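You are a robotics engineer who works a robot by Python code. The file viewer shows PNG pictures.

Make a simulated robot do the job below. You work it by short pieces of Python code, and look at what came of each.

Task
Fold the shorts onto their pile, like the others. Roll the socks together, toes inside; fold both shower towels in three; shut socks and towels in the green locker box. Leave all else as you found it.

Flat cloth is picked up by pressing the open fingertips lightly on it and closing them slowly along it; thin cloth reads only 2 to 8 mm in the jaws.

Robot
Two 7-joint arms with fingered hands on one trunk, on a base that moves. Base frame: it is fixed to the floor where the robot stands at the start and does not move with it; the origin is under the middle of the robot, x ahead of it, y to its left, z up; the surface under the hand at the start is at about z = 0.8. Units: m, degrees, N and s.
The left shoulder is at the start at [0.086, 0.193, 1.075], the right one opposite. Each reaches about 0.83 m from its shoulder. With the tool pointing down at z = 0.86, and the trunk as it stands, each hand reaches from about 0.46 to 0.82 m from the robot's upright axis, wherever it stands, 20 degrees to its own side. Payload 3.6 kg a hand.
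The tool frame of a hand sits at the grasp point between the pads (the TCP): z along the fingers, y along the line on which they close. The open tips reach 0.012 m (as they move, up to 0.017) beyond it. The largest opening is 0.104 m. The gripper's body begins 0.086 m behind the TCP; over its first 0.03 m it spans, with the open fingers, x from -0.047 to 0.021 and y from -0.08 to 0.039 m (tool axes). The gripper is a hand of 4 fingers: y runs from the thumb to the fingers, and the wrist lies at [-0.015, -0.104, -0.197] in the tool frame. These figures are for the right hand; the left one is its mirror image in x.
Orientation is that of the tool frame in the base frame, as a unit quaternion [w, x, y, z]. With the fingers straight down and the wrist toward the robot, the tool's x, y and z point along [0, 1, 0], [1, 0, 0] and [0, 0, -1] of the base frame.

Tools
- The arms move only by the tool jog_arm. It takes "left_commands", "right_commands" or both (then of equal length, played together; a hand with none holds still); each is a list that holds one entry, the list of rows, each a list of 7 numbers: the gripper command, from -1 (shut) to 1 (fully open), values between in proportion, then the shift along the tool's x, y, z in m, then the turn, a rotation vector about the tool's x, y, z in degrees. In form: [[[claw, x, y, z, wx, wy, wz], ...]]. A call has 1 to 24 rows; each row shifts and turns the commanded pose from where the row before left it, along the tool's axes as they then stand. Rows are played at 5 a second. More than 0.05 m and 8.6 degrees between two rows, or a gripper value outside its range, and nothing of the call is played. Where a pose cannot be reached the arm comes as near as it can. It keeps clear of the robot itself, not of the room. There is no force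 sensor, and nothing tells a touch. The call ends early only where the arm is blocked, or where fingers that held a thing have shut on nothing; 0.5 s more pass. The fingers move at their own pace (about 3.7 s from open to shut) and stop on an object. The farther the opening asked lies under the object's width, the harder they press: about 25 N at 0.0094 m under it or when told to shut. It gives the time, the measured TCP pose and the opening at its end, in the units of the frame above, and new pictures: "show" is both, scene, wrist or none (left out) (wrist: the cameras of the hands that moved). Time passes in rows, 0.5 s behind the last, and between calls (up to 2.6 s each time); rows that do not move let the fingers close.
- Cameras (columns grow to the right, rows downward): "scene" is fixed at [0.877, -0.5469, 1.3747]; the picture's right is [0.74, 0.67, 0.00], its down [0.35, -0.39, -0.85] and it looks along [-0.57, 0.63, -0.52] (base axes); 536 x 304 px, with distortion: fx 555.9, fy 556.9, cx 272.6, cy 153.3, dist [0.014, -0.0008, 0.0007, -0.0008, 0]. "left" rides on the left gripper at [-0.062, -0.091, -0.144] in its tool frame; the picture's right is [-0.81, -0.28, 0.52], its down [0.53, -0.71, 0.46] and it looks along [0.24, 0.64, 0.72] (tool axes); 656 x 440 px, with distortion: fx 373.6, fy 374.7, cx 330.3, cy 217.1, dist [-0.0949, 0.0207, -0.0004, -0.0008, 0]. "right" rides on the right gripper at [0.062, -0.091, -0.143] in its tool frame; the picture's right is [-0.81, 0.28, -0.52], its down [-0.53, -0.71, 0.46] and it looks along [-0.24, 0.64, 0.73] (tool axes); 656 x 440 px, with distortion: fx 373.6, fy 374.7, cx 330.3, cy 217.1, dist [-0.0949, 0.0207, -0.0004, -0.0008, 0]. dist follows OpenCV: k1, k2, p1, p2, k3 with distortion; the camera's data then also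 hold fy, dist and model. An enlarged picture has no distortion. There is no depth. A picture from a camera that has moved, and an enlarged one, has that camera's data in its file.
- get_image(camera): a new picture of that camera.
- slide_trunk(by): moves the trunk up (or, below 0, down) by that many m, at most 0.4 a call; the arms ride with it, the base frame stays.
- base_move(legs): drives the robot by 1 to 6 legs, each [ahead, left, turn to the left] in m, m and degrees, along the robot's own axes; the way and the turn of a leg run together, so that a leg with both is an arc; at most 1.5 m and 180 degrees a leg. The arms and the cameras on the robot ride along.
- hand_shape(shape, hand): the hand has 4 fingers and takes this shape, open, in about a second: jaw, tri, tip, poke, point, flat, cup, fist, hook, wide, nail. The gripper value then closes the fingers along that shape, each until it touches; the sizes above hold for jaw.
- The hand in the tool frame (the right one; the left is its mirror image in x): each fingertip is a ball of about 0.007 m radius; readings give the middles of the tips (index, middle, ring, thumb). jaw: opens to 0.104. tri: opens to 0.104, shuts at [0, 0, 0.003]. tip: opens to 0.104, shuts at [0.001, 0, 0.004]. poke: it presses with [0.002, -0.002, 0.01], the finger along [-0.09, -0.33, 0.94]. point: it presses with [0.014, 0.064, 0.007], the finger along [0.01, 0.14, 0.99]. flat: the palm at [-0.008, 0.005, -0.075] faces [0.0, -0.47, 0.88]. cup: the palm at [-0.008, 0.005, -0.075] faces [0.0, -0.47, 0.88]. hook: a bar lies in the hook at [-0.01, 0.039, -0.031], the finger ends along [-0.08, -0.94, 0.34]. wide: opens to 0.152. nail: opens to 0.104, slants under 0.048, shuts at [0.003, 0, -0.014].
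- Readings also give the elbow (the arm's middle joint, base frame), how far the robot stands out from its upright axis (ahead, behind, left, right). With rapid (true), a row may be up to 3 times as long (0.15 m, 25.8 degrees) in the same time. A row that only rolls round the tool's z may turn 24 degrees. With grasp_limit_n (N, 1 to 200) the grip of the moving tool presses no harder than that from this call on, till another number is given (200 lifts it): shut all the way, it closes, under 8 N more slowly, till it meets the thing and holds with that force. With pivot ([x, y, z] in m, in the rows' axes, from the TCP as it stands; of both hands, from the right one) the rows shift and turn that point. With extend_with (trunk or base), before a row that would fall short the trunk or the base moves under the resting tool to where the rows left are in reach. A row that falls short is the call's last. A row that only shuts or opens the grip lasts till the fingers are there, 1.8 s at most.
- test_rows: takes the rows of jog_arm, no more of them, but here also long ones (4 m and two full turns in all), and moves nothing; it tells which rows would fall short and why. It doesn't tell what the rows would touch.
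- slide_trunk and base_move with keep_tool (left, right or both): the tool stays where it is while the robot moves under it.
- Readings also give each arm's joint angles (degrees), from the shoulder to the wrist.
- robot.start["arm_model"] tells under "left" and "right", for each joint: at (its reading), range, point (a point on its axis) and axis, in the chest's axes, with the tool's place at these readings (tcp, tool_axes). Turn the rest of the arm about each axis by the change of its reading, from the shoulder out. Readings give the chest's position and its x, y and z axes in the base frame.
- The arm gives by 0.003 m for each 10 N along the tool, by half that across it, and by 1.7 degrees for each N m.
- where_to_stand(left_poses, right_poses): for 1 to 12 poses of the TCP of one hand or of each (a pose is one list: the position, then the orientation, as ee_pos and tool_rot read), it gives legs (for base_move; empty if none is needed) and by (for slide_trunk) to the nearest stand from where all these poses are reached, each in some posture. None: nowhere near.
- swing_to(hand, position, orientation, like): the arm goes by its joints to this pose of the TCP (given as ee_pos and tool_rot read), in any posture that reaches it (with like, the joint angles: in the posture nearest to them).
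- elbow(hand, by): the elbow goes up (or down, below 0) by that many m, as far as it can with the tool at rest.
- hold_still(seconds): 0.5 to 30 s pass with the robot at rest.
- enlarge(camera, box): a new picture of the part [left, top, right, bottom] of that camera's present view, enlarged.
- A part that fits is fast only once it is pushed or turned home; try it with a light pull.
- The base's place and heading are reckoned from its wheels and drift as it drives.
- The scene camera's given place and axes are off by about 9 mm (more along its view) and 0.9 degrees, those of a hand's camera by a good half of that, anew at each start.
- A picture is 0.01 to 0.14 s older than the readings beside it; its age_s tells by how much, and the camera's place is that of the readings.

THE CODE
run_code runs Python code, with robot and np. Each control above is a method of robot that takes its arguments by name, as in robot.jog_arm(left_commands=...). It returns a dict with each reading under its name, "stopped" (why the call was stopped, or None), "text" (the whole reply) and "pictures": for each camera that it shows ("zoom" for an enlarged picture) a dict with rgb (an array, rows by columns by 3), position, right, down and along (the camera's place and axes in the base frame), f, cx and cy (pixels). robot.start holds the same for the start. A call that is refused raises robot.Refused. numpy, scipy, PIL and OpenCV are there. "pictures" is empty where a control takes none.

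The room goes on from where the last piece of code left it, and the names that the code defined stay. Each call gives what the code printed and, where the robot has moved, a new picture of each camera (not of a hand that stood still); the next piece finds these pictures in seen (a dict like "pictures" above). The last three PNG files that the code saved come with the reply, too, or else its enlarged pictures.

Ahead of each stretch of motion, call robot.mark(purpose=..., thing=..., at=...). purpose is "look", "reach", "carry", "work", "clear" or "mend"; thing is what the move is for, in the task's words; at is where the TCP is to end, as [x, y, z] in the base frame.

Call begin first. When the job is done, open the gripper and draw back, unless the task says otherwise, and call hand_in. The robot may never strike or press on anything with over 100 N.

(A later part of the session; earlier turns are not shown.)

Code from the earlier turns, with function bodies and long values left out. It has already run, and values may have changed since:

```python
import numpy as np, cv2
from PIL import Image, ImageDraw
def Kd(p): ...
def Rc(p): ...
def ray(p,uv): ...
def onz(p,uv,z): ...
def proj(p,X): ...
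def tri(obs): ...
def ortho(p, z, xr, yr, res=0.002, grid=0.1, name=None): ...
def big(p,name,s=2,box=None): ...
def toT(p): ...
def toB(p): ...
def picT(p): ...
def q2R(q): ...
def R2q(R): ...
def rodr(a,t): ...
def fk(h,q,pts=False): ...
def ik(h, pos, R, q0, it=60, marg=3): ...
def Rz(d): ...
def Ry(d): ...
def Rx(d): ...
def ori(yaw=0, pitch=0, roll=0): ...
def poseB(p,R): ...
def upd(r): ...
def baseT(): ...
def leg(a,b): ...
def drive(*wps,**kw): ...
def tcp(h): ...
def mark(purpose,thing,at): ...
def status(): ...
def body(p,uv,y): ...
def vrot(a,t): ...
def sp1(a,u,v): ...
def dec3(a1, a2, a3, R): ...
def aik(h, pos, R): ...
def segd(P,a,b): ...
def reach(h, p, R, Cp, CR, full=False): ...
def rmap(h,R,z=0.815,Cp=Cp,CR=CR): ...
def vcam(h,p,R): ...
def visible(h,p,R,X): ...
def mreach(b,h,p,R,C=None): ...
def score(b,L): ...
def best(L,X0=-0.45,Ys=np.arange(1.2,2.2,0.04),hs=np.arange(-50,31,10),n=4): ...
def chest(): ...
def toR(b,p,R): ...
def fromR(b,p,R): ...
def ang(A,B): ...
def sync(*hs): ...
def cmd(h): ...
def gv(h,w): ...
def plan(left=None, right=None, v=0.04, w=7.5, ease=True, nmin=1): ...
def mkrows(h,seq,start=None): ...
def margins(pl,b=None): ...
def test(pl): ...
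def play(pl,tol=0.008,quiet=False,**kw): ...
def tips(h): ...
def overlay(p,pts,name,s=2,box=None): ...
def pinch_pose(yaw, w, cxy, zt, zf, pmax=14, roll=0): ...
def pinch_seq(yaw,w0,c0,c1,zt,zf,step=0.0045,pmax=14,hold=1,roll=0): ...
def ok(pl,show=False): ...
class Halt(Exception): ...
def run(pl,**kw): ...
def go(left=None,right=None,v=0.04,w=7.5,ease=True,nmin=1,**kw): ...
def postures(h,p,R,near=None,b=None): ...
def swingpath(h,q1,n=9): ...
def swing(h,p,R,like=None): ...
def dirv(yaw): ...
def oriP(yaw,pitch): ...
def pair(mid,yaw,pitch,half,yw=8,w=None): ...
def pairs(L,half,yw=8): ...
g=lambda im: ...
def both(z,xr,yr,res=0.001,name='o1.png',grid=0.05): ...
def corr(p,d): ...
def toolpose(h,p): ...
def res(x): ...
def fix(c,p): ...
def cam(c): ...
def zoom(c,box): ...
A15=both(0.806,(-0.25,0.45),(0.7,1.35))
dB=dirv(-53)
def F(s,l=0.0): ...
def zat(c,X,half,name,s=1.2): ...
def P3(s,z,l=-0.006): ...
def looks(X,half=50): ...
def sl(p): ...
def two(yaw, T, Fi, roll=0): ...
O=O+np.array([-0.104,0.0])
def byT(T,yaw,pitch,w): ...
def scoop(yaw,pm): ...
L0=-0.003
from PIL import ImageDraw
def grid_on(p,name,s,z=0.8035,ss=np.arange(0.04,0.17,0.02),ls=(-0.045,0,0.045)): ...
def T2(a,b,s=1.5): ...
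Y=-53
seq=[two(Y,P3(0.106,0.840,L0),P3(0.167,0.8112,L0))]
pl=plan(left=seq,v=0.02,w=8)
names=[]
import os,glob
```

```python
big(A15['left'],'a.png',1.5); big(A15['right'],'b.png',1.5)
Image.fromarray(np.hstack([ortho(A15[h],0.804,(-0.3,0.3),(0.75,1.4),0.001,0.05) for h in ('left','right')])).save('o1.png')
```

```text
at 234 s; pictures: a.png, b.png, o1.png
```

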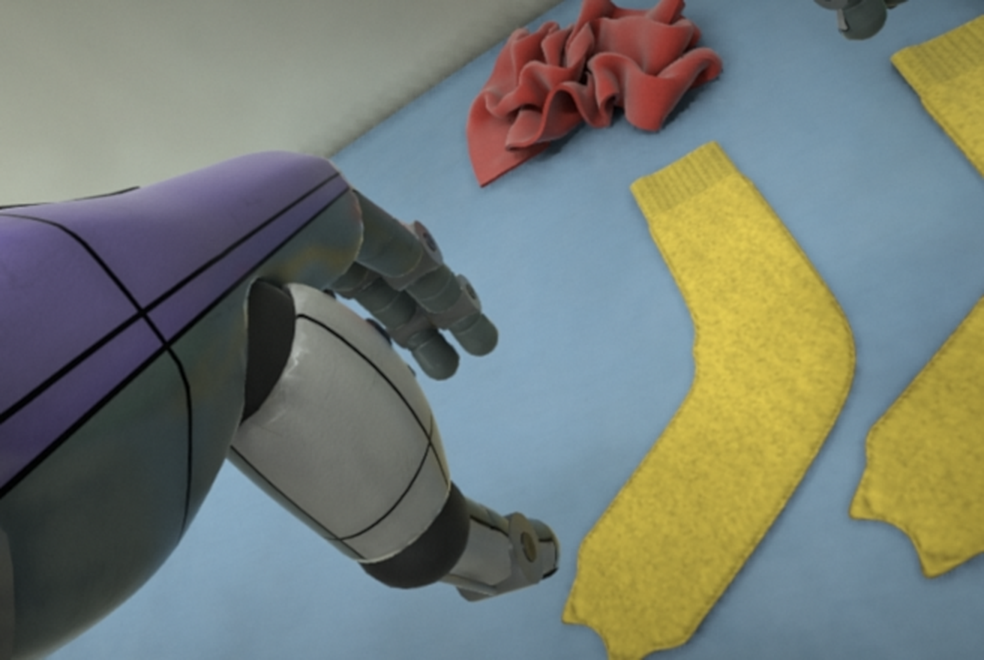

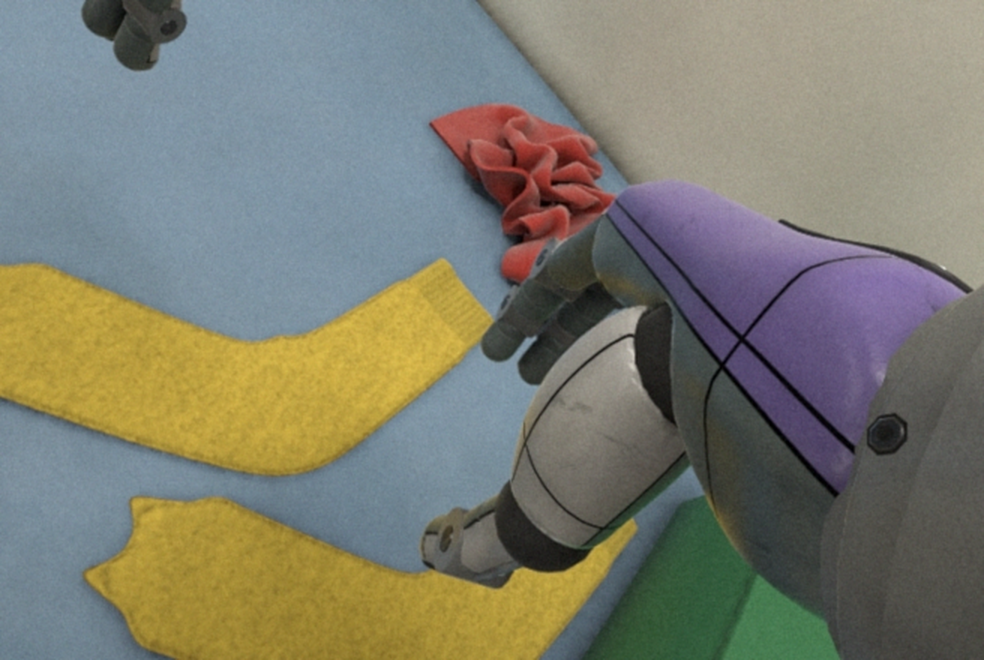

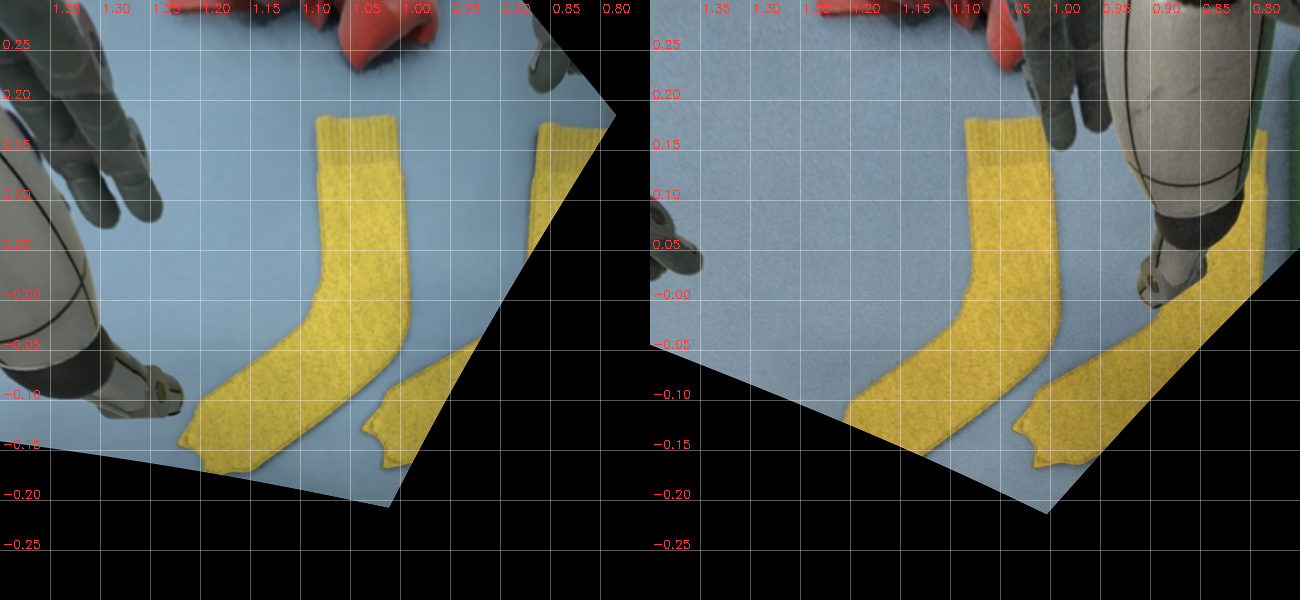

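```python
pl_=zoom('left',[230,170,490,430]); pr_=zat('right',P3(0.10,0.815,L0),55,None)
for n,a,b in [('loop right',(654,335),(266,270)),('B corner R',(452,352),(462,264)),('B corner L',(358,515),(542,170)),('lump rt fold',(528,175),(405,405)),('tongue R',(512,325),(410,284)),('lump top',(465,215),(450,308))]:
    r=tri([(pl_,np.array(a)/1.3),(pr_,np.array(b)/1.4)]); print(n,sl(r[0]),np.round(r[1],4))
def orthoS(p,z,sr=(0.03,0.30),lr=(-0.08,0.08),res=0.0004,yaw=None,org=None,grid=0.02):
    d=dB if yaw is None else dirv(yaw); n=np.array([-d[1],d[0]]); o=O if org is None else np.array(org)
    ss=np.arange(sr[1],sr[0],-res); ls=np.arange(lr[1],lr[0],-res)
    S,Lm=np.meshgrid(ss,ls,indexing='ij')
    X=np.stack([o[0]+S*d[0]+Lm*n[0],o[1]+S*d[1]+Lm*n[1],np.full(S.shape,z)],-1)
    uv=proj(p,X.reshape(-1,3)).reshape(S.shape+(2,)).astype(np.float32)
    im=cv2.remap(p['rgb'],uv[...,0],uv[...,1],cv2.INTER_CUBIC)
    I=Image.fromarray(im); dr=ImageDraw.Draw(I,'RGBA')
    for a in np.arange(np.ceil(sr[0]/grid)*grid,sr[1],grid):
        y=(sr[1]-a)/res; dr.line([(0,y),(I.size[0],y)],fill=(255,255,255,70)); dr.text((2,y),'%.2f'%a,fill=(255,0,0))
    for a in np.arange(np.ceil(lr[0]/grid)*grid,lr[1],grid):
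        x=(lr[1]-a)/res; dr.line([(x,0),(x,I.size[1])],fill=(255,255,255,70)); dr.text((x+2,2),'%.2f'%a,fill=(255,0,0))
    return np.array(I)
import cv2
Image.fromarray(np.hstack([orthoS(cam('left'),0.812),orthoS(zat('right',P3(0.15,0.815,L0),80,None),0.812)])).save('o1.png')
```

```text
loop right [ 0.091  -0.048   0.8043] [0.0003 0.0003]
B corner R [ 0.1074 -0.0097  0.8142] [0.0005 0.0005]
B corner L [0.0869 0.026  0.819 ] [0.0003 0.0003]
lump rt fold [ 0.1342 -0.0425  0.8027] [0.0001 0.0001]
tongue R [ 0.1066 -0.023   0.8097] [0.0002 0.0002]
lump top [ 0.1307 -0.0302  0.8267] [0.0002 0.0002]
at 234 s; pictures: o1.png
```

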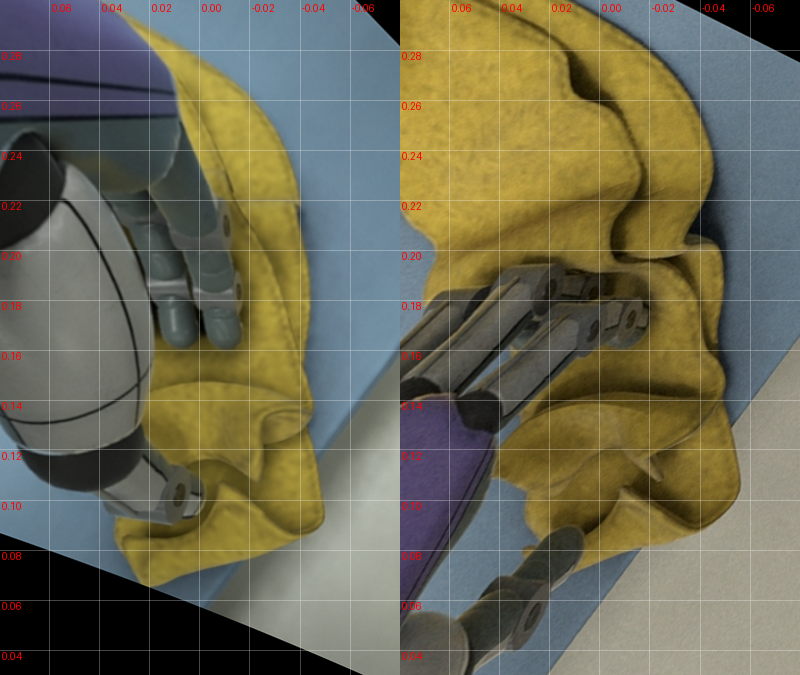

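```python
sync('left')
Y2=-38; d2=np.r_[dirv(Y2),0]
Fi=P3(0.0925,0,-0.005)
def at(p,z): q=np.array(p,float).copy(); q[2]=z; return q
mark('reach','socks',at(Fi-0.016*d2,0.822))
seq=[two(-50,P3(0.105,0.850,L0),P3(0.160,0.843,L0)),
     two(-43,P3(0.072,0.838,-0.009),P3(0.115,0.845,-0.004)),
     two(Y2,at(Fi-0.036*d2,0.820),at(Fi,0.831))]
pl=plan(left=seq,v=0.025,w=8)
ok(pl,True)
run(pl)
print([sl(t) for t in tips('left')])
looks(P3(0.09,0.815,L0),45);
```

```text
left 7 rows, margins [38, 34, 30, 24, 19, 15, 14]
left at [-0.231   1.1596  0.8277] err [-0.6  0.7 -1.2] mm 0.3 deg, width 0.0238
[array([ 0.0908, -0.0116,  0.8293]), array([0.0881, 0.0054, 0.8298]), array([0.0832, 0.0217, 0.8347]), array([ 0.0585, -0.0141,  0.8212])]
at 236 s; pictures: scene, left, z1.png, z2.png
```

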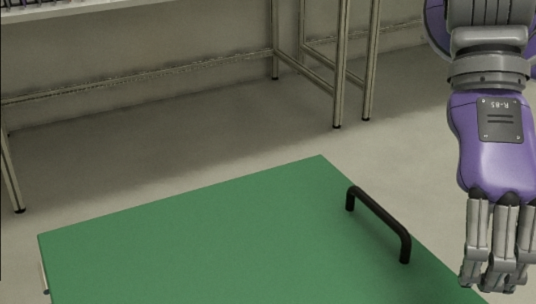

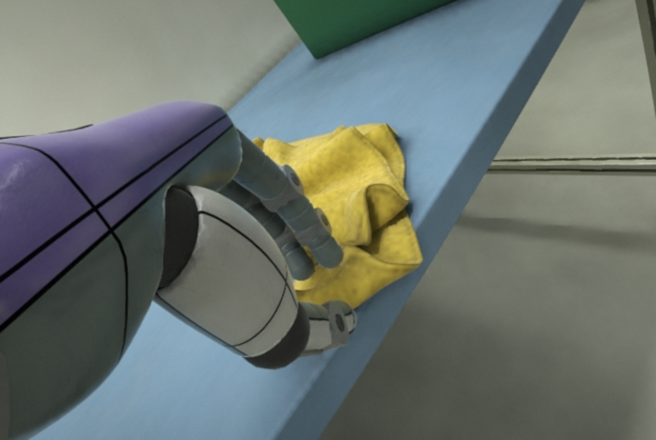

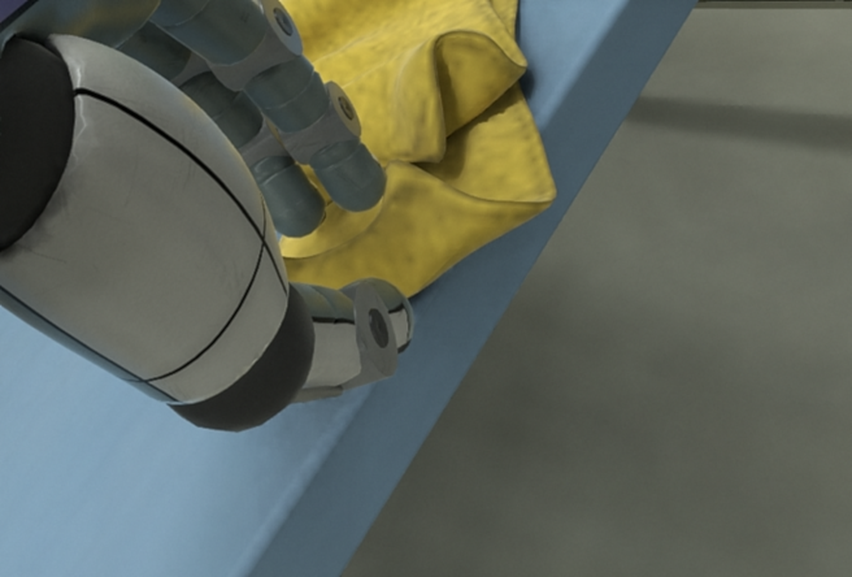

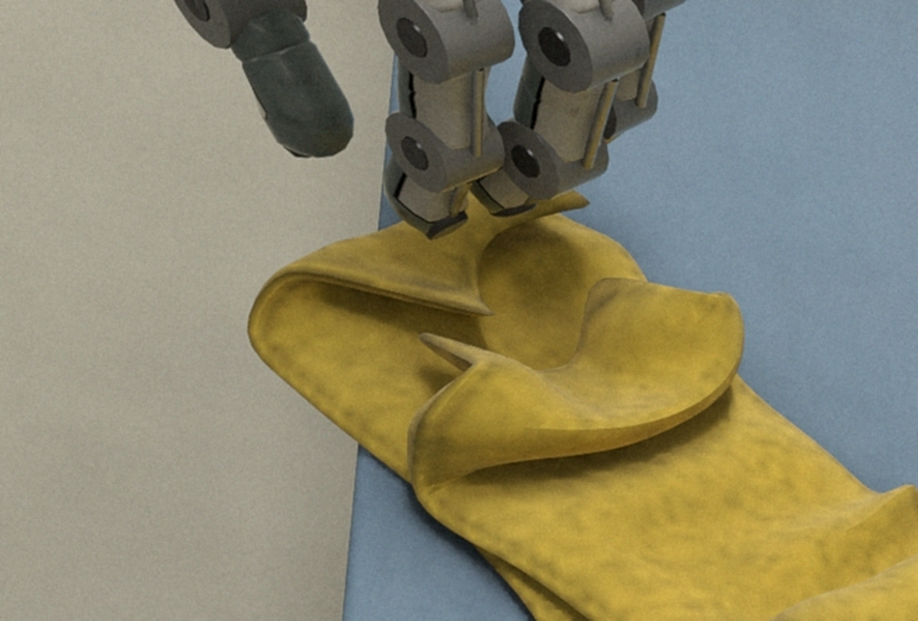

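```python
Fi=P3(0.094,0,-0.005)
mark('reach','socks',at(Fi-0.007*d2,0.815))
seq=[two(Y2,at(Fi-0.036*d2,0.8075),at(Fi,0.8150)),
     two(Y2,at(Fi-0.033*d2,0.8060),at(Fi,0.8105)),
     two(Y2,at(Fi-0.027*d2,0.8062),at(Fi,0.8103)),
     two(Y2,at(Fi-0.021*d2,0.8080),at(Fi,0.8103)),
     two(Y2,at(Fi-0.016*d2,0.8105),at(Fi,0.8106)),
     two(Y2,at(Fi-0.012*d2,0.8125),at(Fi+0.001*d2,0.8112))]
seq+= [seq[-1]]*2
pl=plan(left=seq,v=0.012,w=6,ease=False)
ok(pl,True)
run(pl)
print([sl(t) for t in tips('left')])
looks(P3(0.09,0.815,L0),45);
```

```text
left 7 rows, margins [15, 16, 16, 17, 18, 19, 20]
left at [-0.2202  1.1502  0.8147] err [-1.4  0.9 -0.7] mm 0.4 deg, width 0.0039
[array([ 0.0952, -0.0102,  0.8124]), array([0.0894, 0.0055, 0.8127]), array([0.0838, 0.0213, 0.8152]), array([ 0.0878, -0.0057,  0.8161])]
at 239 s; pictures: scene, left, z1.png, z2.png
```

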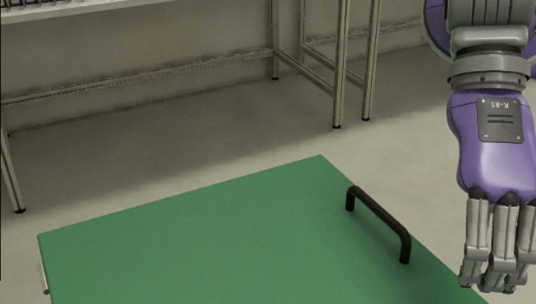

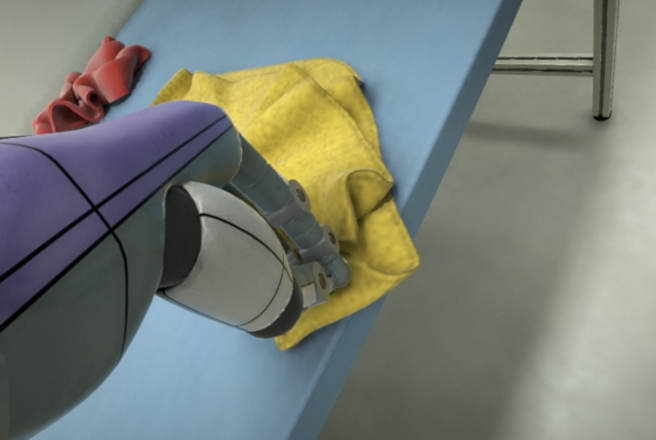

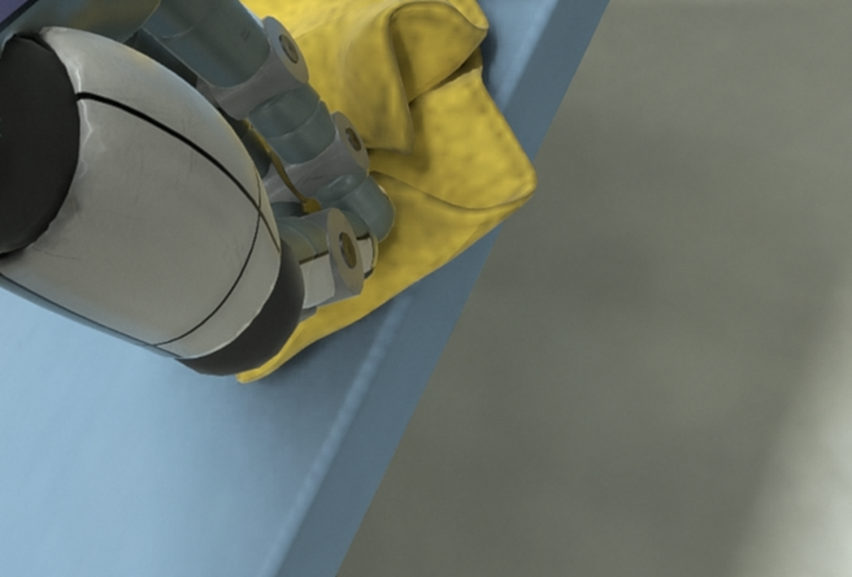

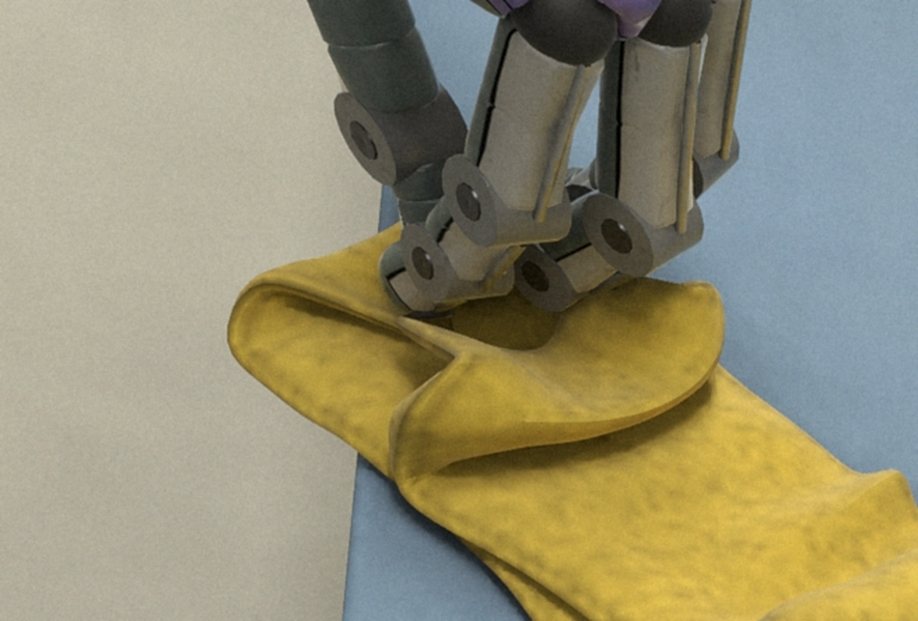

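```python
Y=-50; L1=-0.007
sync('left')
mark('reach','socks',P3(0.14,0.815,L1))
seq=[two(-41,P3(0.086,0.826,L1),P3(0.104,0.832,L1+0.003)),
     two(-46,P3(0.086,0.828,L1),P3(0.128,0.840,L1+0.003)),
     two(Y,P3(0.087,0.820,L1),P3(0.158,0.828,L1+0.003)),
     two(Y,P3(0.088,0.8090,L1),P3(0.159,0.8110,L1+0.003))]
pl=plan(left=seq,v=0.012,w=7)
ok(pl,True); run(pl)
print([sl(t) for t in tips('left')])
seq=[two(Y,P3(s,0.8088,L1),P3(0.158,0.8110,L1+0.003)) for s in (0.097,0.106,0.115,0.123)]
pl=plan(left=seq,v=0.012,w=7,ease=False)
run(pl)
print([sl(t) for t in tips('left')])
looks(P3(0.12,0.815,L0),45);
```

```text
left 15 rows, margins [19, 18, 17, 17, 18, 19, 19, 20, 21, 22, 23, 24, 25, 26, 27]
left at [-0.1964  1.1219  0.8154] err [ 0.8 -0.3  1.8] mm 0.1 deg, width 0.0554
[array([ 0.1606, -0.0091,  0.8134]), array([0.1601, 0.0077, 0.8144]), array([0.1583, 0.0244, 0.8169]), array([ 0.0887, -0.0059,  0.8111])]
left at [-0.186   1.109   0.8158] err [1.1 0.2 2.3] mm 0.4 deg, width 0.0261
[array([ 0.1594, -0.0098,  0.8135]), array([0.1593, 0.0078, 0.8143]), array([0.1562, 0.0244, 0.8176]), array([ 0.1217, -0.0059,  0.8125])]
at 244 s; pictures: scene, left, z1.png, z2.png
```

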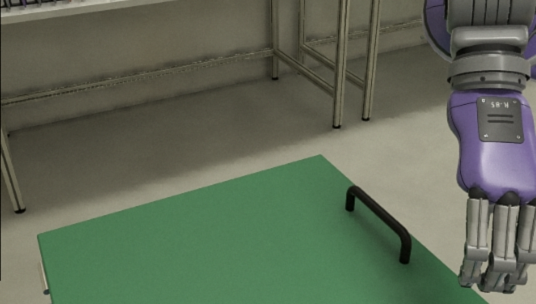

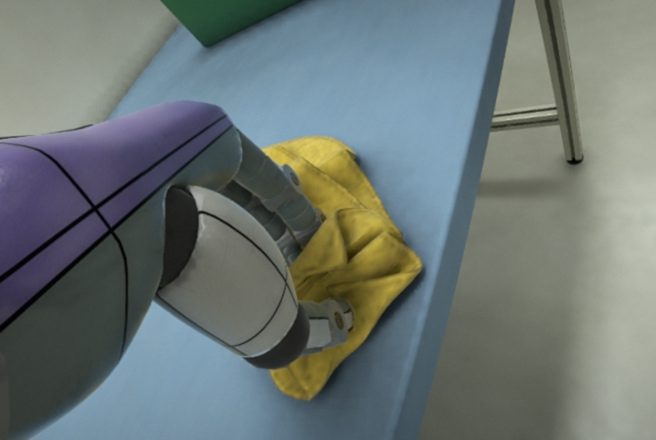

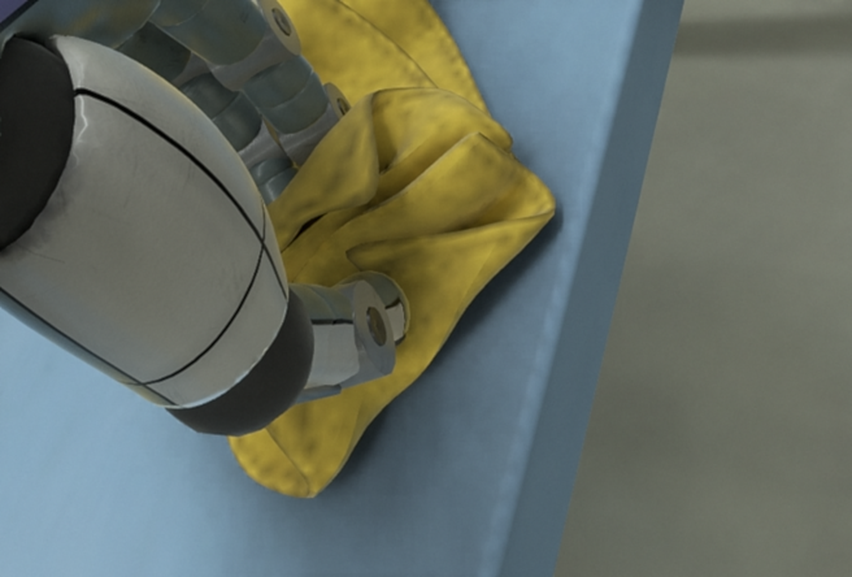

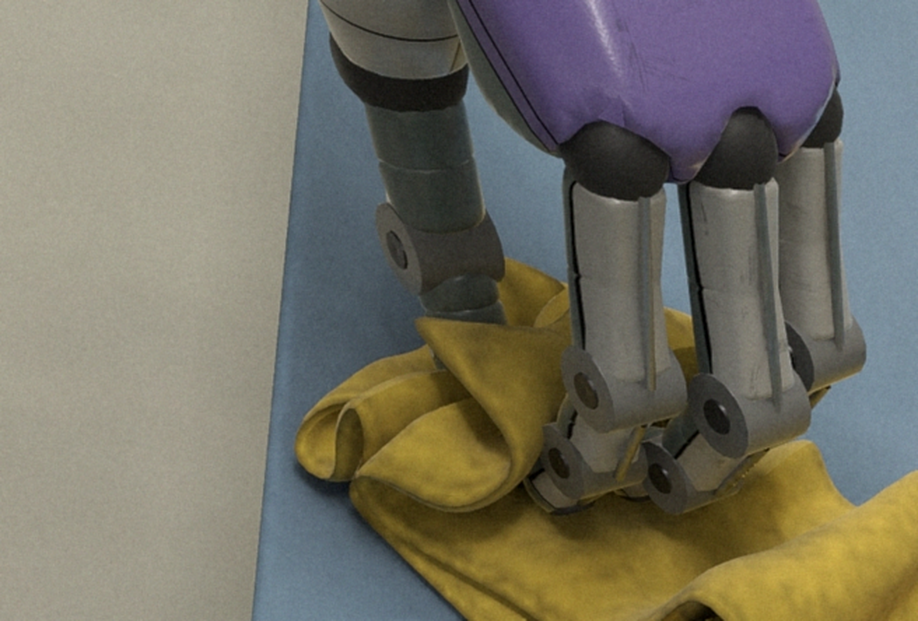

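```python
mark('work','socks',P3(0.112,0.826,L1))
seq=[two(Y,P3(s,0.8095,L1),P3(0.157,0.8115,L1+0.003)) for s in (0.131,0.138,0.143)]
seq[-1]=(seq[-1][0],seq[-1][1],0.0)
seq+=[seq[-1]]
run(plan(left=seq,v=0.012,w=7,ease=False))
print([sl(t) for t in tips('left')])
R=ori(Y,0)
seq=[(P3(0.140,0.824,L1),R,0.0),(P3(0.112,0.826,L1),ori(Y,-8),0.0)]
run(plan(left=seq,v=0.015,w=7))
print([sl(t) for t in tips('left')])
looks(P3(0.13,0.815,L0),60);
```

```text
left at [-0.18    1.101   0.8185] err [ 1.6 -0.5  4.5] mm 0.2 deg, width 0.0
[array([ 0.1587, -0.0111,  0.8154]), array([0.1561, 0.0075, 0.814 ]), array([0.1512, 0.023 , 0.8177]), array([ 0.1384, -0.0049,  0.8126])]
left at [-0.2043  1.1303  0.8249] err [ 0.9 -0.1 -1.1] mm 0.4 deg, width 0.0
[array([ 0.1193, -0.014 ,  0.8189]), array([0.1162, 0.0033, 0.8193]), array([0.1101, 0.0212, 0.8248]), array([ 0.1022, -0.009 ,  0.8224])]
at 248 s; pictures: scene, left, z1.png, z2.png
```

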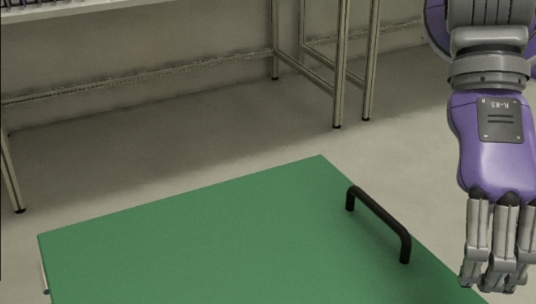

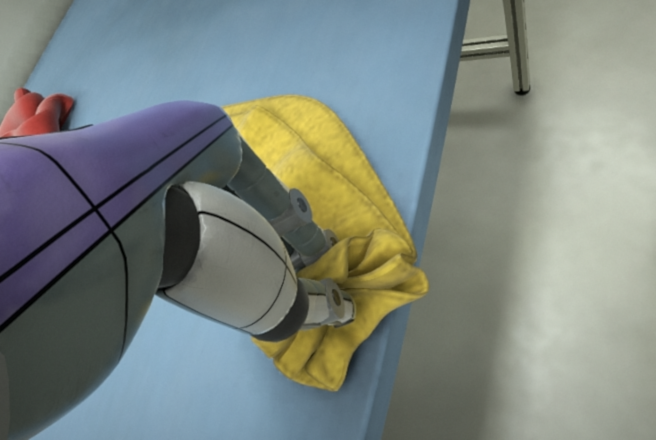

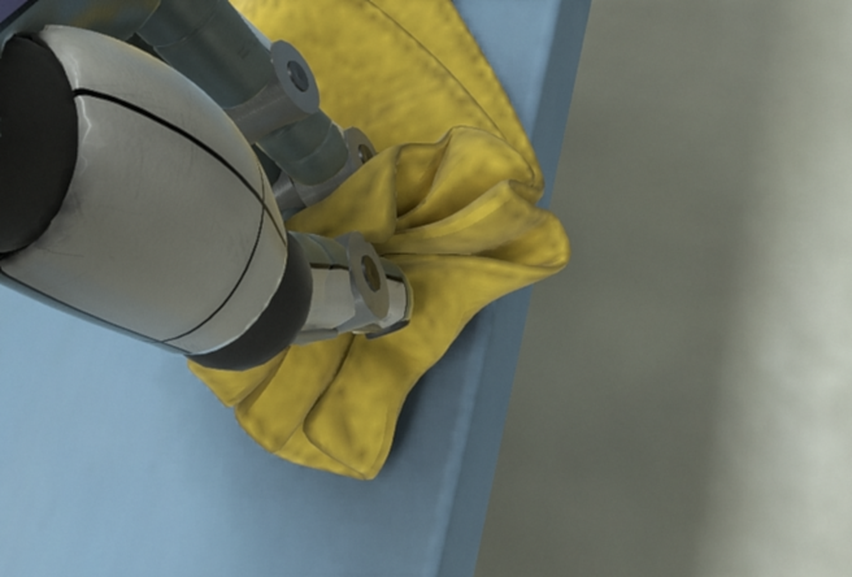

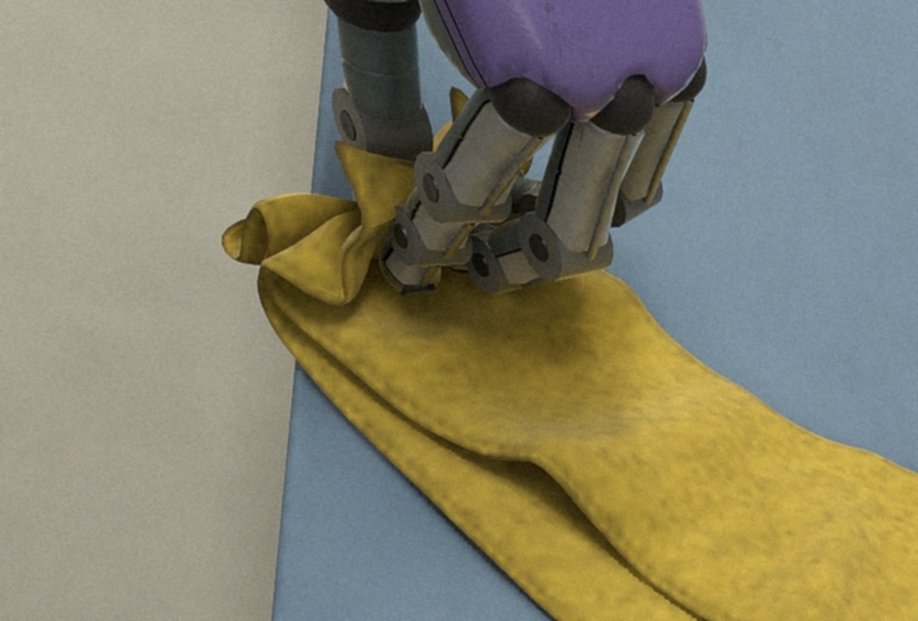

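```python
mark('work','socks',P3(0.147,0.823,L1))
seq=[(P3(0.116,0.838,L1),ori(Y,-20),0.0),(P3(0.131,0.842,L1),ori(Y,-35),0.0),(P3(0.146,0.832,L1),ori(Y,-46),0.0),(P3(0.149,0.8235,L1),ori(Y,-48),0.0)]
pl=plan(left=seq,v=0.015,w=7); ok(pl,True); run(pl)
print([sl(t) for t in tips('left')])
looks(P3(0.14,0.815,L0),50);
```

```text
left 8 rows, margins [30, 33, 36, 39, 36, 34, 31, 31]
left at [-0.1824  1.1005  0.8225] err [ 0.5 -0.3 -1. ] mm 0.3 deg, width 0.0
[array([ 0.1492, -0.0124,  0.8152]), array([0.148 , 0.0028, 0.8176]), array([0.1474, 0.0208, 0.823 ]), array([ 0.1392, -0.007 ,  0.8277])]
at 251 s; pictures: scene, left, z1.png, z2.png
```

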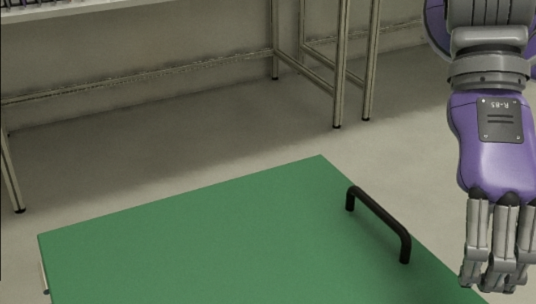

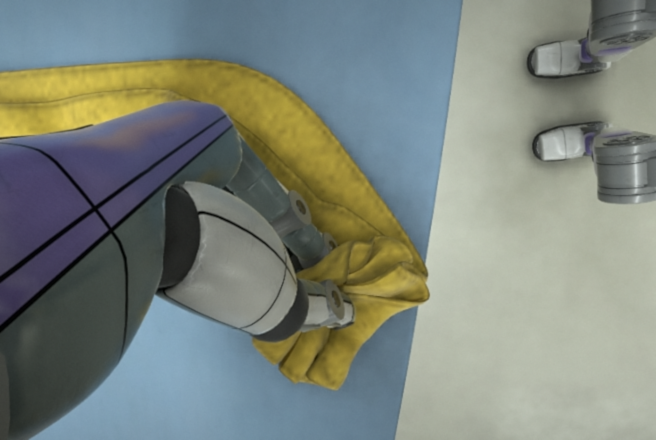

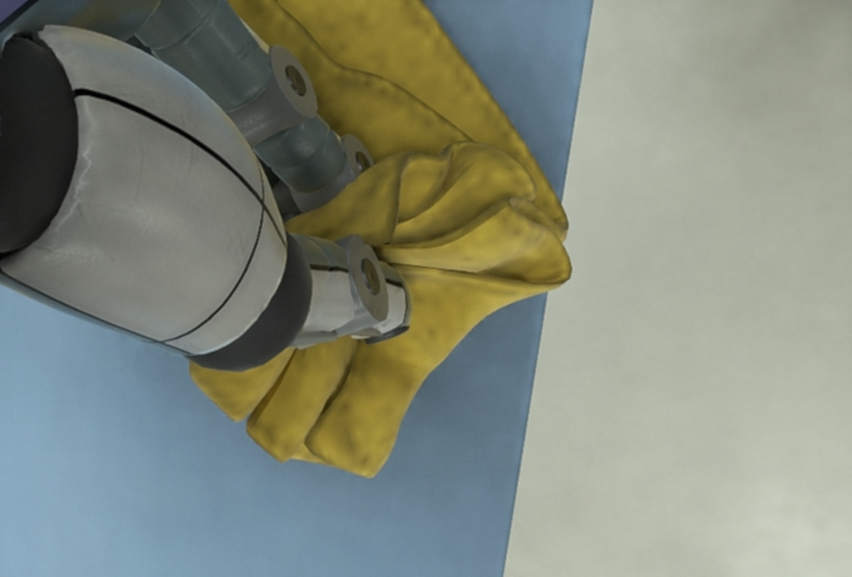

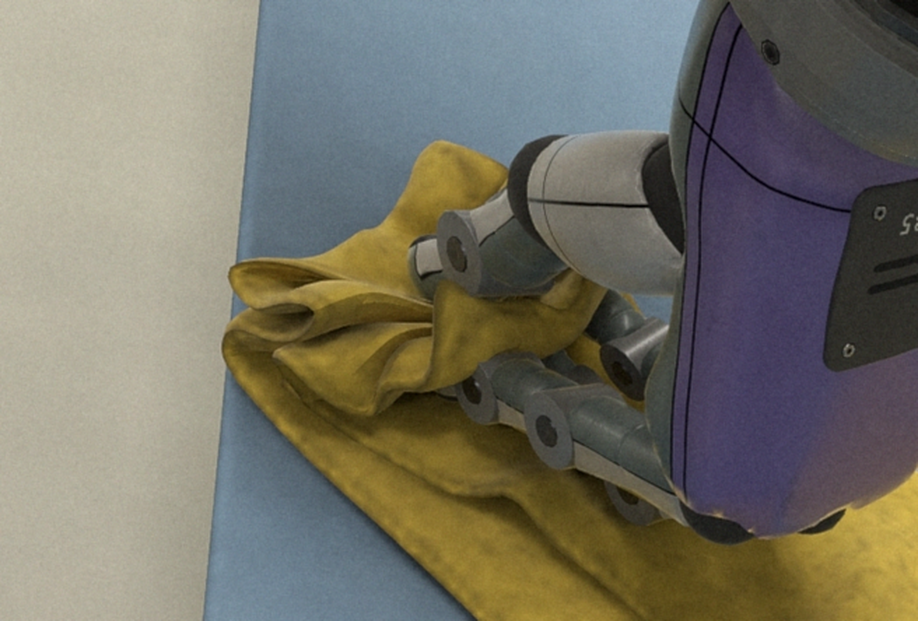

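```python
mark('work','socks',P3(0.166,0.83,L1))
seq=[two(Y,P3(0.141,0.8270,L1),P3(0.158,0.8160,L1)),
     two(Y,P3(0.143,0.8235,L1),P3(0.170,0.8160,L1)),
     two(Y,P3(0.144,0.8195,L1),P3(0.188,0.8190,L1)),
     two(Y,P3(0.144,0.8180,L1),P3(0.190,0.8400,L1))]
pl=plan(left=seq,v=0.008,w=6); ok(pl,True); run(pl)
print([sl(t) for t in tips('left')])
looks(P3(0.14,0.815,L0),45);
```

```text
left 15 rows, margins [33, 35, 38, 41, 42, 38, 36, 34, 32, 31, 29, 28, 27, 27, 27]
left at [-0.1729  1.0883  0.8331] err [0.2 0.6 0.9] mm 0.4 deg, width 0.0371
[array([ 0.19  , -0.0111,  0.841 ]), array([0.1891, 0.0056, 0.8415]), array([0.1866, 0.0227, 0.8451]), array([ 0.1425, -0.0082,  0.8182])]
at 255 s; pictures: scene, left, z1.png, z2.png
```

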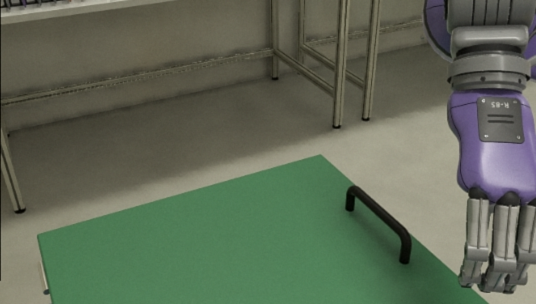

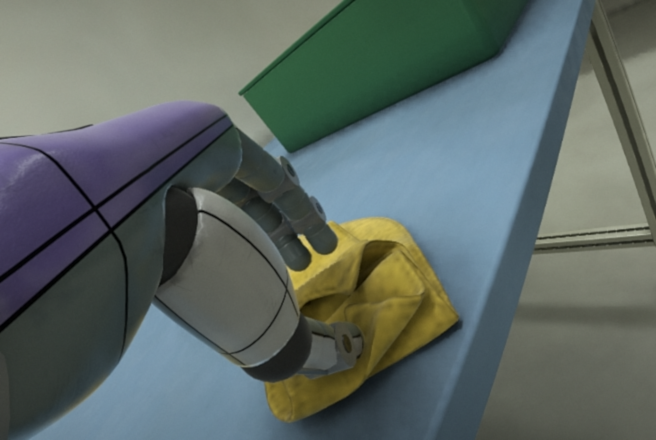

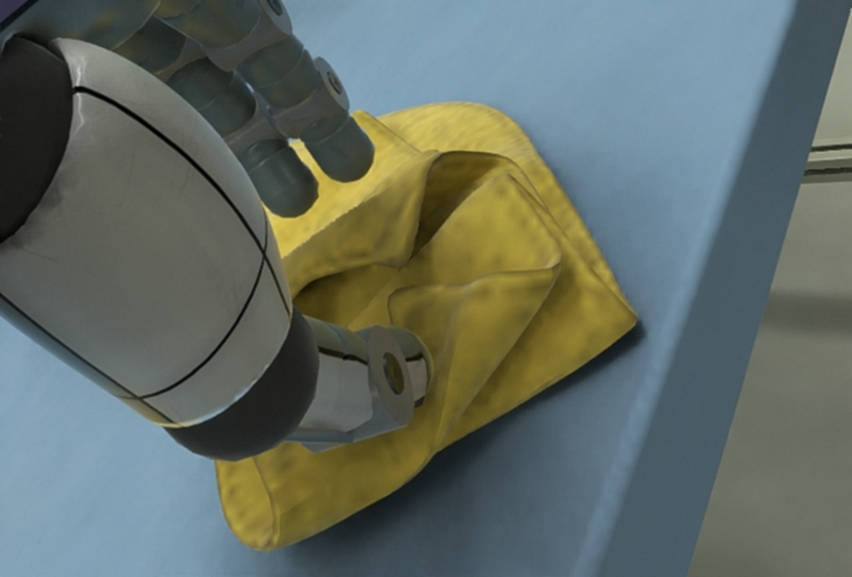

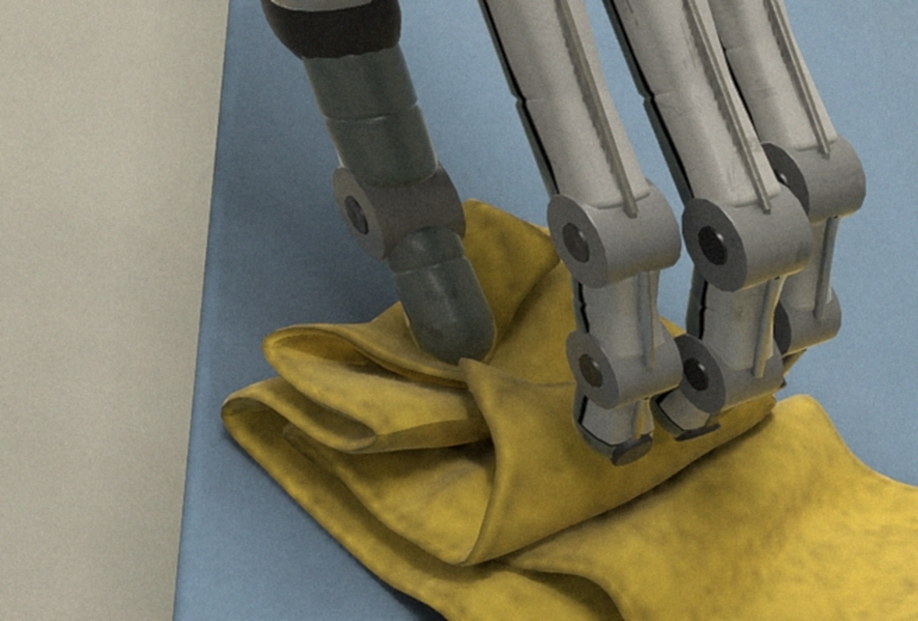

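```python
pl_=zoom('left',[230,170,490,430]); pr_=zat('right',P3(0.14,0.815,L0),45,None)
def meas(L):
    for n,a,b in L:
        r=tri([(pl_,np.array(a)/1.3),(pr_,np.array(b)/1.4)]); print(n,sl(r[0]),np.round(r[0],3),np.round(r[1],4))
meas([('rear fold R',(636,318),(222,412)),('B toe fold R',(558,262),(265,345)),('A tongue R',(408,262),(465,360)),('A front R',(435,152),(470,562)),('rear L',(255,548),(468,202))])
for z in (0.808,0.812,0.816): print(z,sl(onz(pl_,np.array((432,460))/1.3,z)))
Image.fromarray(np.hstack([orthoS(cam('left'),0.810,sr=(0.08,0.34),lr=(-0.07,0.13)),orthoS(cam('right'),0.807,sr=(0.08,0.34),lr=(-0.07,0.22))])).save('o1.png')
```

```text
rear fold R [ 0.1388 -0.054   0.8035] [-0.227  1.081  0.803] [0.0003 0.0003]
B toe fold R [ 0.1411 -0.0481  0.8212] [-0.221  1.082  0.821] [0.0003 0.0003]
A tongue R [ 0.1572 -0.0187  0.8258] [-0.187  1.087  0.826] [0.0001 0.0001]
A front R [ 0.1935 -0.035   0.821 ] [-0.179  1.048  0.821] [0.0086 0.0086]
rear L [0.112  0.0176 0.8178] [-0.186  1.145  0.818] [0.0024 0.0024]
0.808 [ 0.124  -0.0111  0.808 ]
0.812 [ 0.1203 -0.0136  0.812 ]
0.816 [ 0.1165 -0.016   0.816 ]
at 255 s; pictures: o1.png
```

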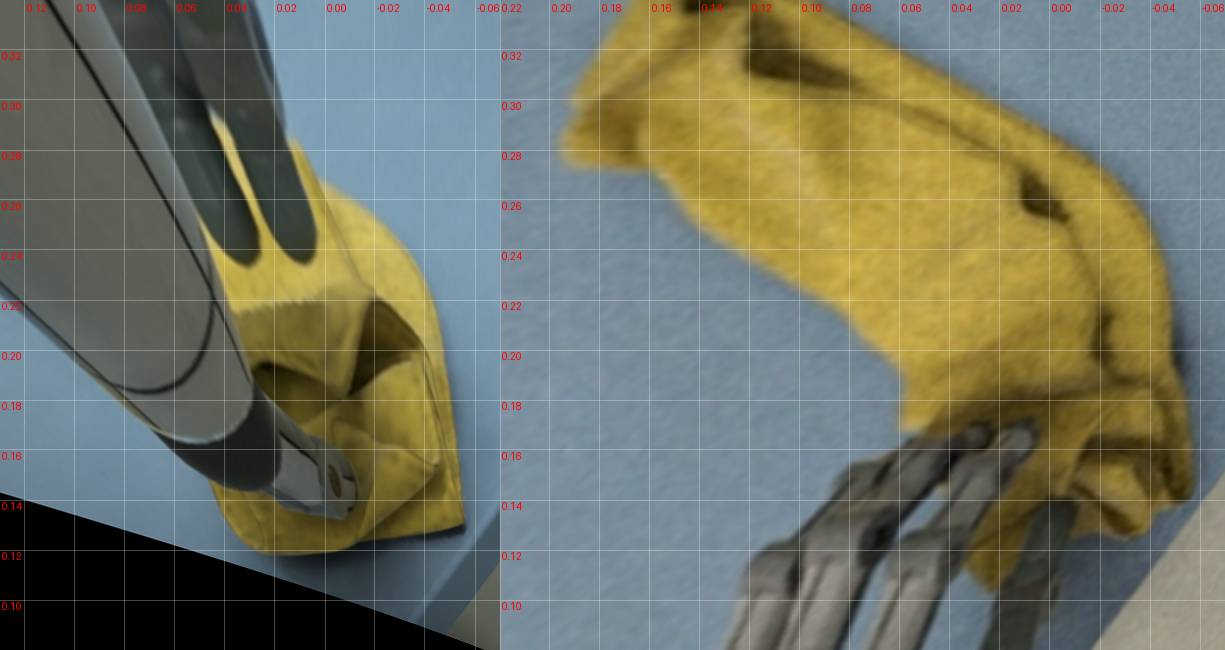

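```python
sync('left')
Yg=-38; dg=np.r_[dirv(Yg),0]
Fi=P3(0.158,0,-0.004)
mark('reach','socks',at(Fi-0.012*dg,0.818))
seq=[two(-47,P3(0.143,0.8185,L1),at(Fi+0.010*dg,0.836)),
     two(-44,P3(0.142,0.8205,L1),at(Fi+0.002*dg,0.8230)),
     two(-42,at(Fi-0.022*dg,0.8300),at(Fi,0.8195)),
     two(-40,at(Fi-0.042*dg,0.8310),at(Fi,0.8190)),
     two(Yg,at(Fi-0.055*dg,0.8190),at(Fi,0.8190)),
     two(Yg,at(Fi-0.055*dg,0.8075),at(Fi,0.8190))]
pl=plan(left=seq,v=0.01,w=8); ok(pl,True); run(pl,grasp_limit_n=10)
print([sl(t) for t in tips('left')])
looks(P3(0.14,0.815,L0),45);
```

```text
left 20 rows, margins [26, 26, 26, 26, 25, 23, 23, 24, 27, 30, 34, 39, 38, 36, 34, 31, 26, 22, 19, 18]
left at [-0.1981  1.1122  0.8189] err [-0.7 -0.6  2.1] mm 0.3 deg, width 0.0433
[array([ 0.1612, -0.0105,  0.8222]), array([0.1559, 0.0061, 0.8213]), array([0.1497, 0.0219, 0.8256]), array([ 0.1047, -0.0194,  0.8102])]
at 260 s; pictures: scene, left, z1.png, z2.png
```

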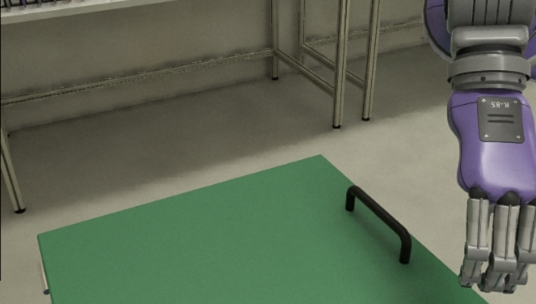

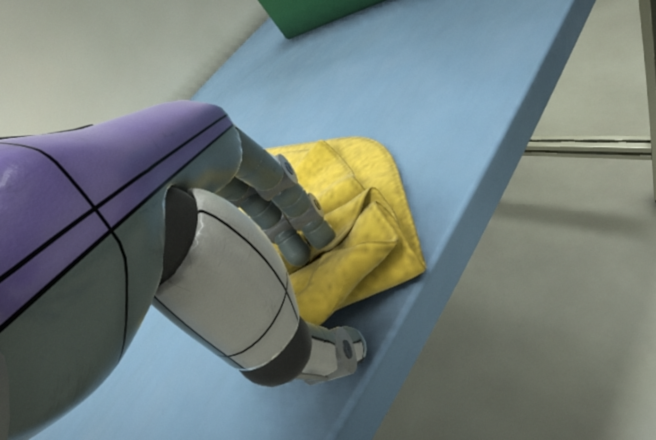

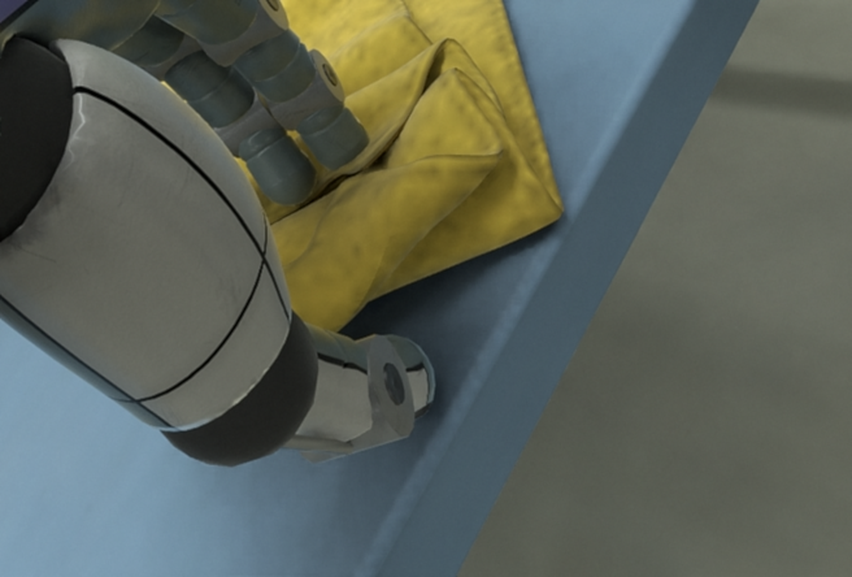

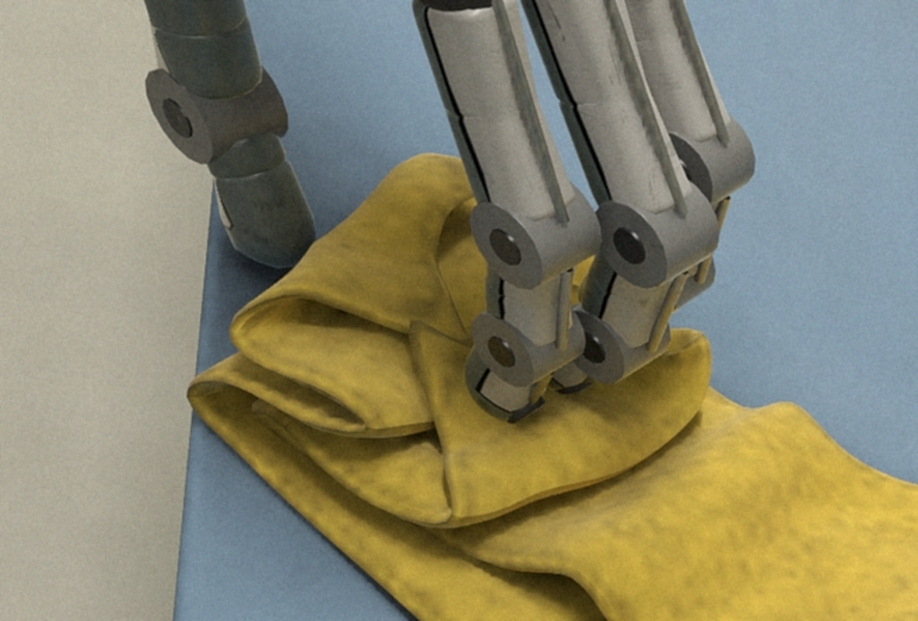

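```python
mark('reach','socks',at(Fi-0.011*dg,0.822))
seq=[two(Yg,at(Fi-0.050*dg,0.8058),at(Fi,0.8200)),
     two(Yg,at(Fi-0.041*dg,0.8058),at(Fi,0.8200)),
     two(Yg,at(Fi-0.033*dg,0.8075),at(Fi,0.8200)),
     two(Yg,at(Fi-0.026*dg,0.8120),at(Fi,0.8200)),
     two(Yg,at(Fi-0.020*dg,0.8170),at(Fi,0.8205))]
seq+=[seq[-1]]
pl=plan(left=seq,v=0.012,w=7,ease=False); ok(pl,True); run(pl)
print([sl(t) for t in tips('left')])
looks(P3(0.14,0.815,L0),45);
```

```text
left 7 rows, margins [18, 18, 18, 18, 19, 19, 20]
left at [-0.1838  1.1011  0.8197] err [-0.2 -0.9 -2.6] mm 0.7 deg, width 0.014
[array([ 0.1634, -0.0101,  0.819 ]), array([0.1601, 0.0077, 0.8196]), array([0.1522, 0.023 , 0.8213]), array([ 0.1343, -0.0117,  0.8133])]
at 263 s; pictures: scene, left, z1.png, z2.png
```

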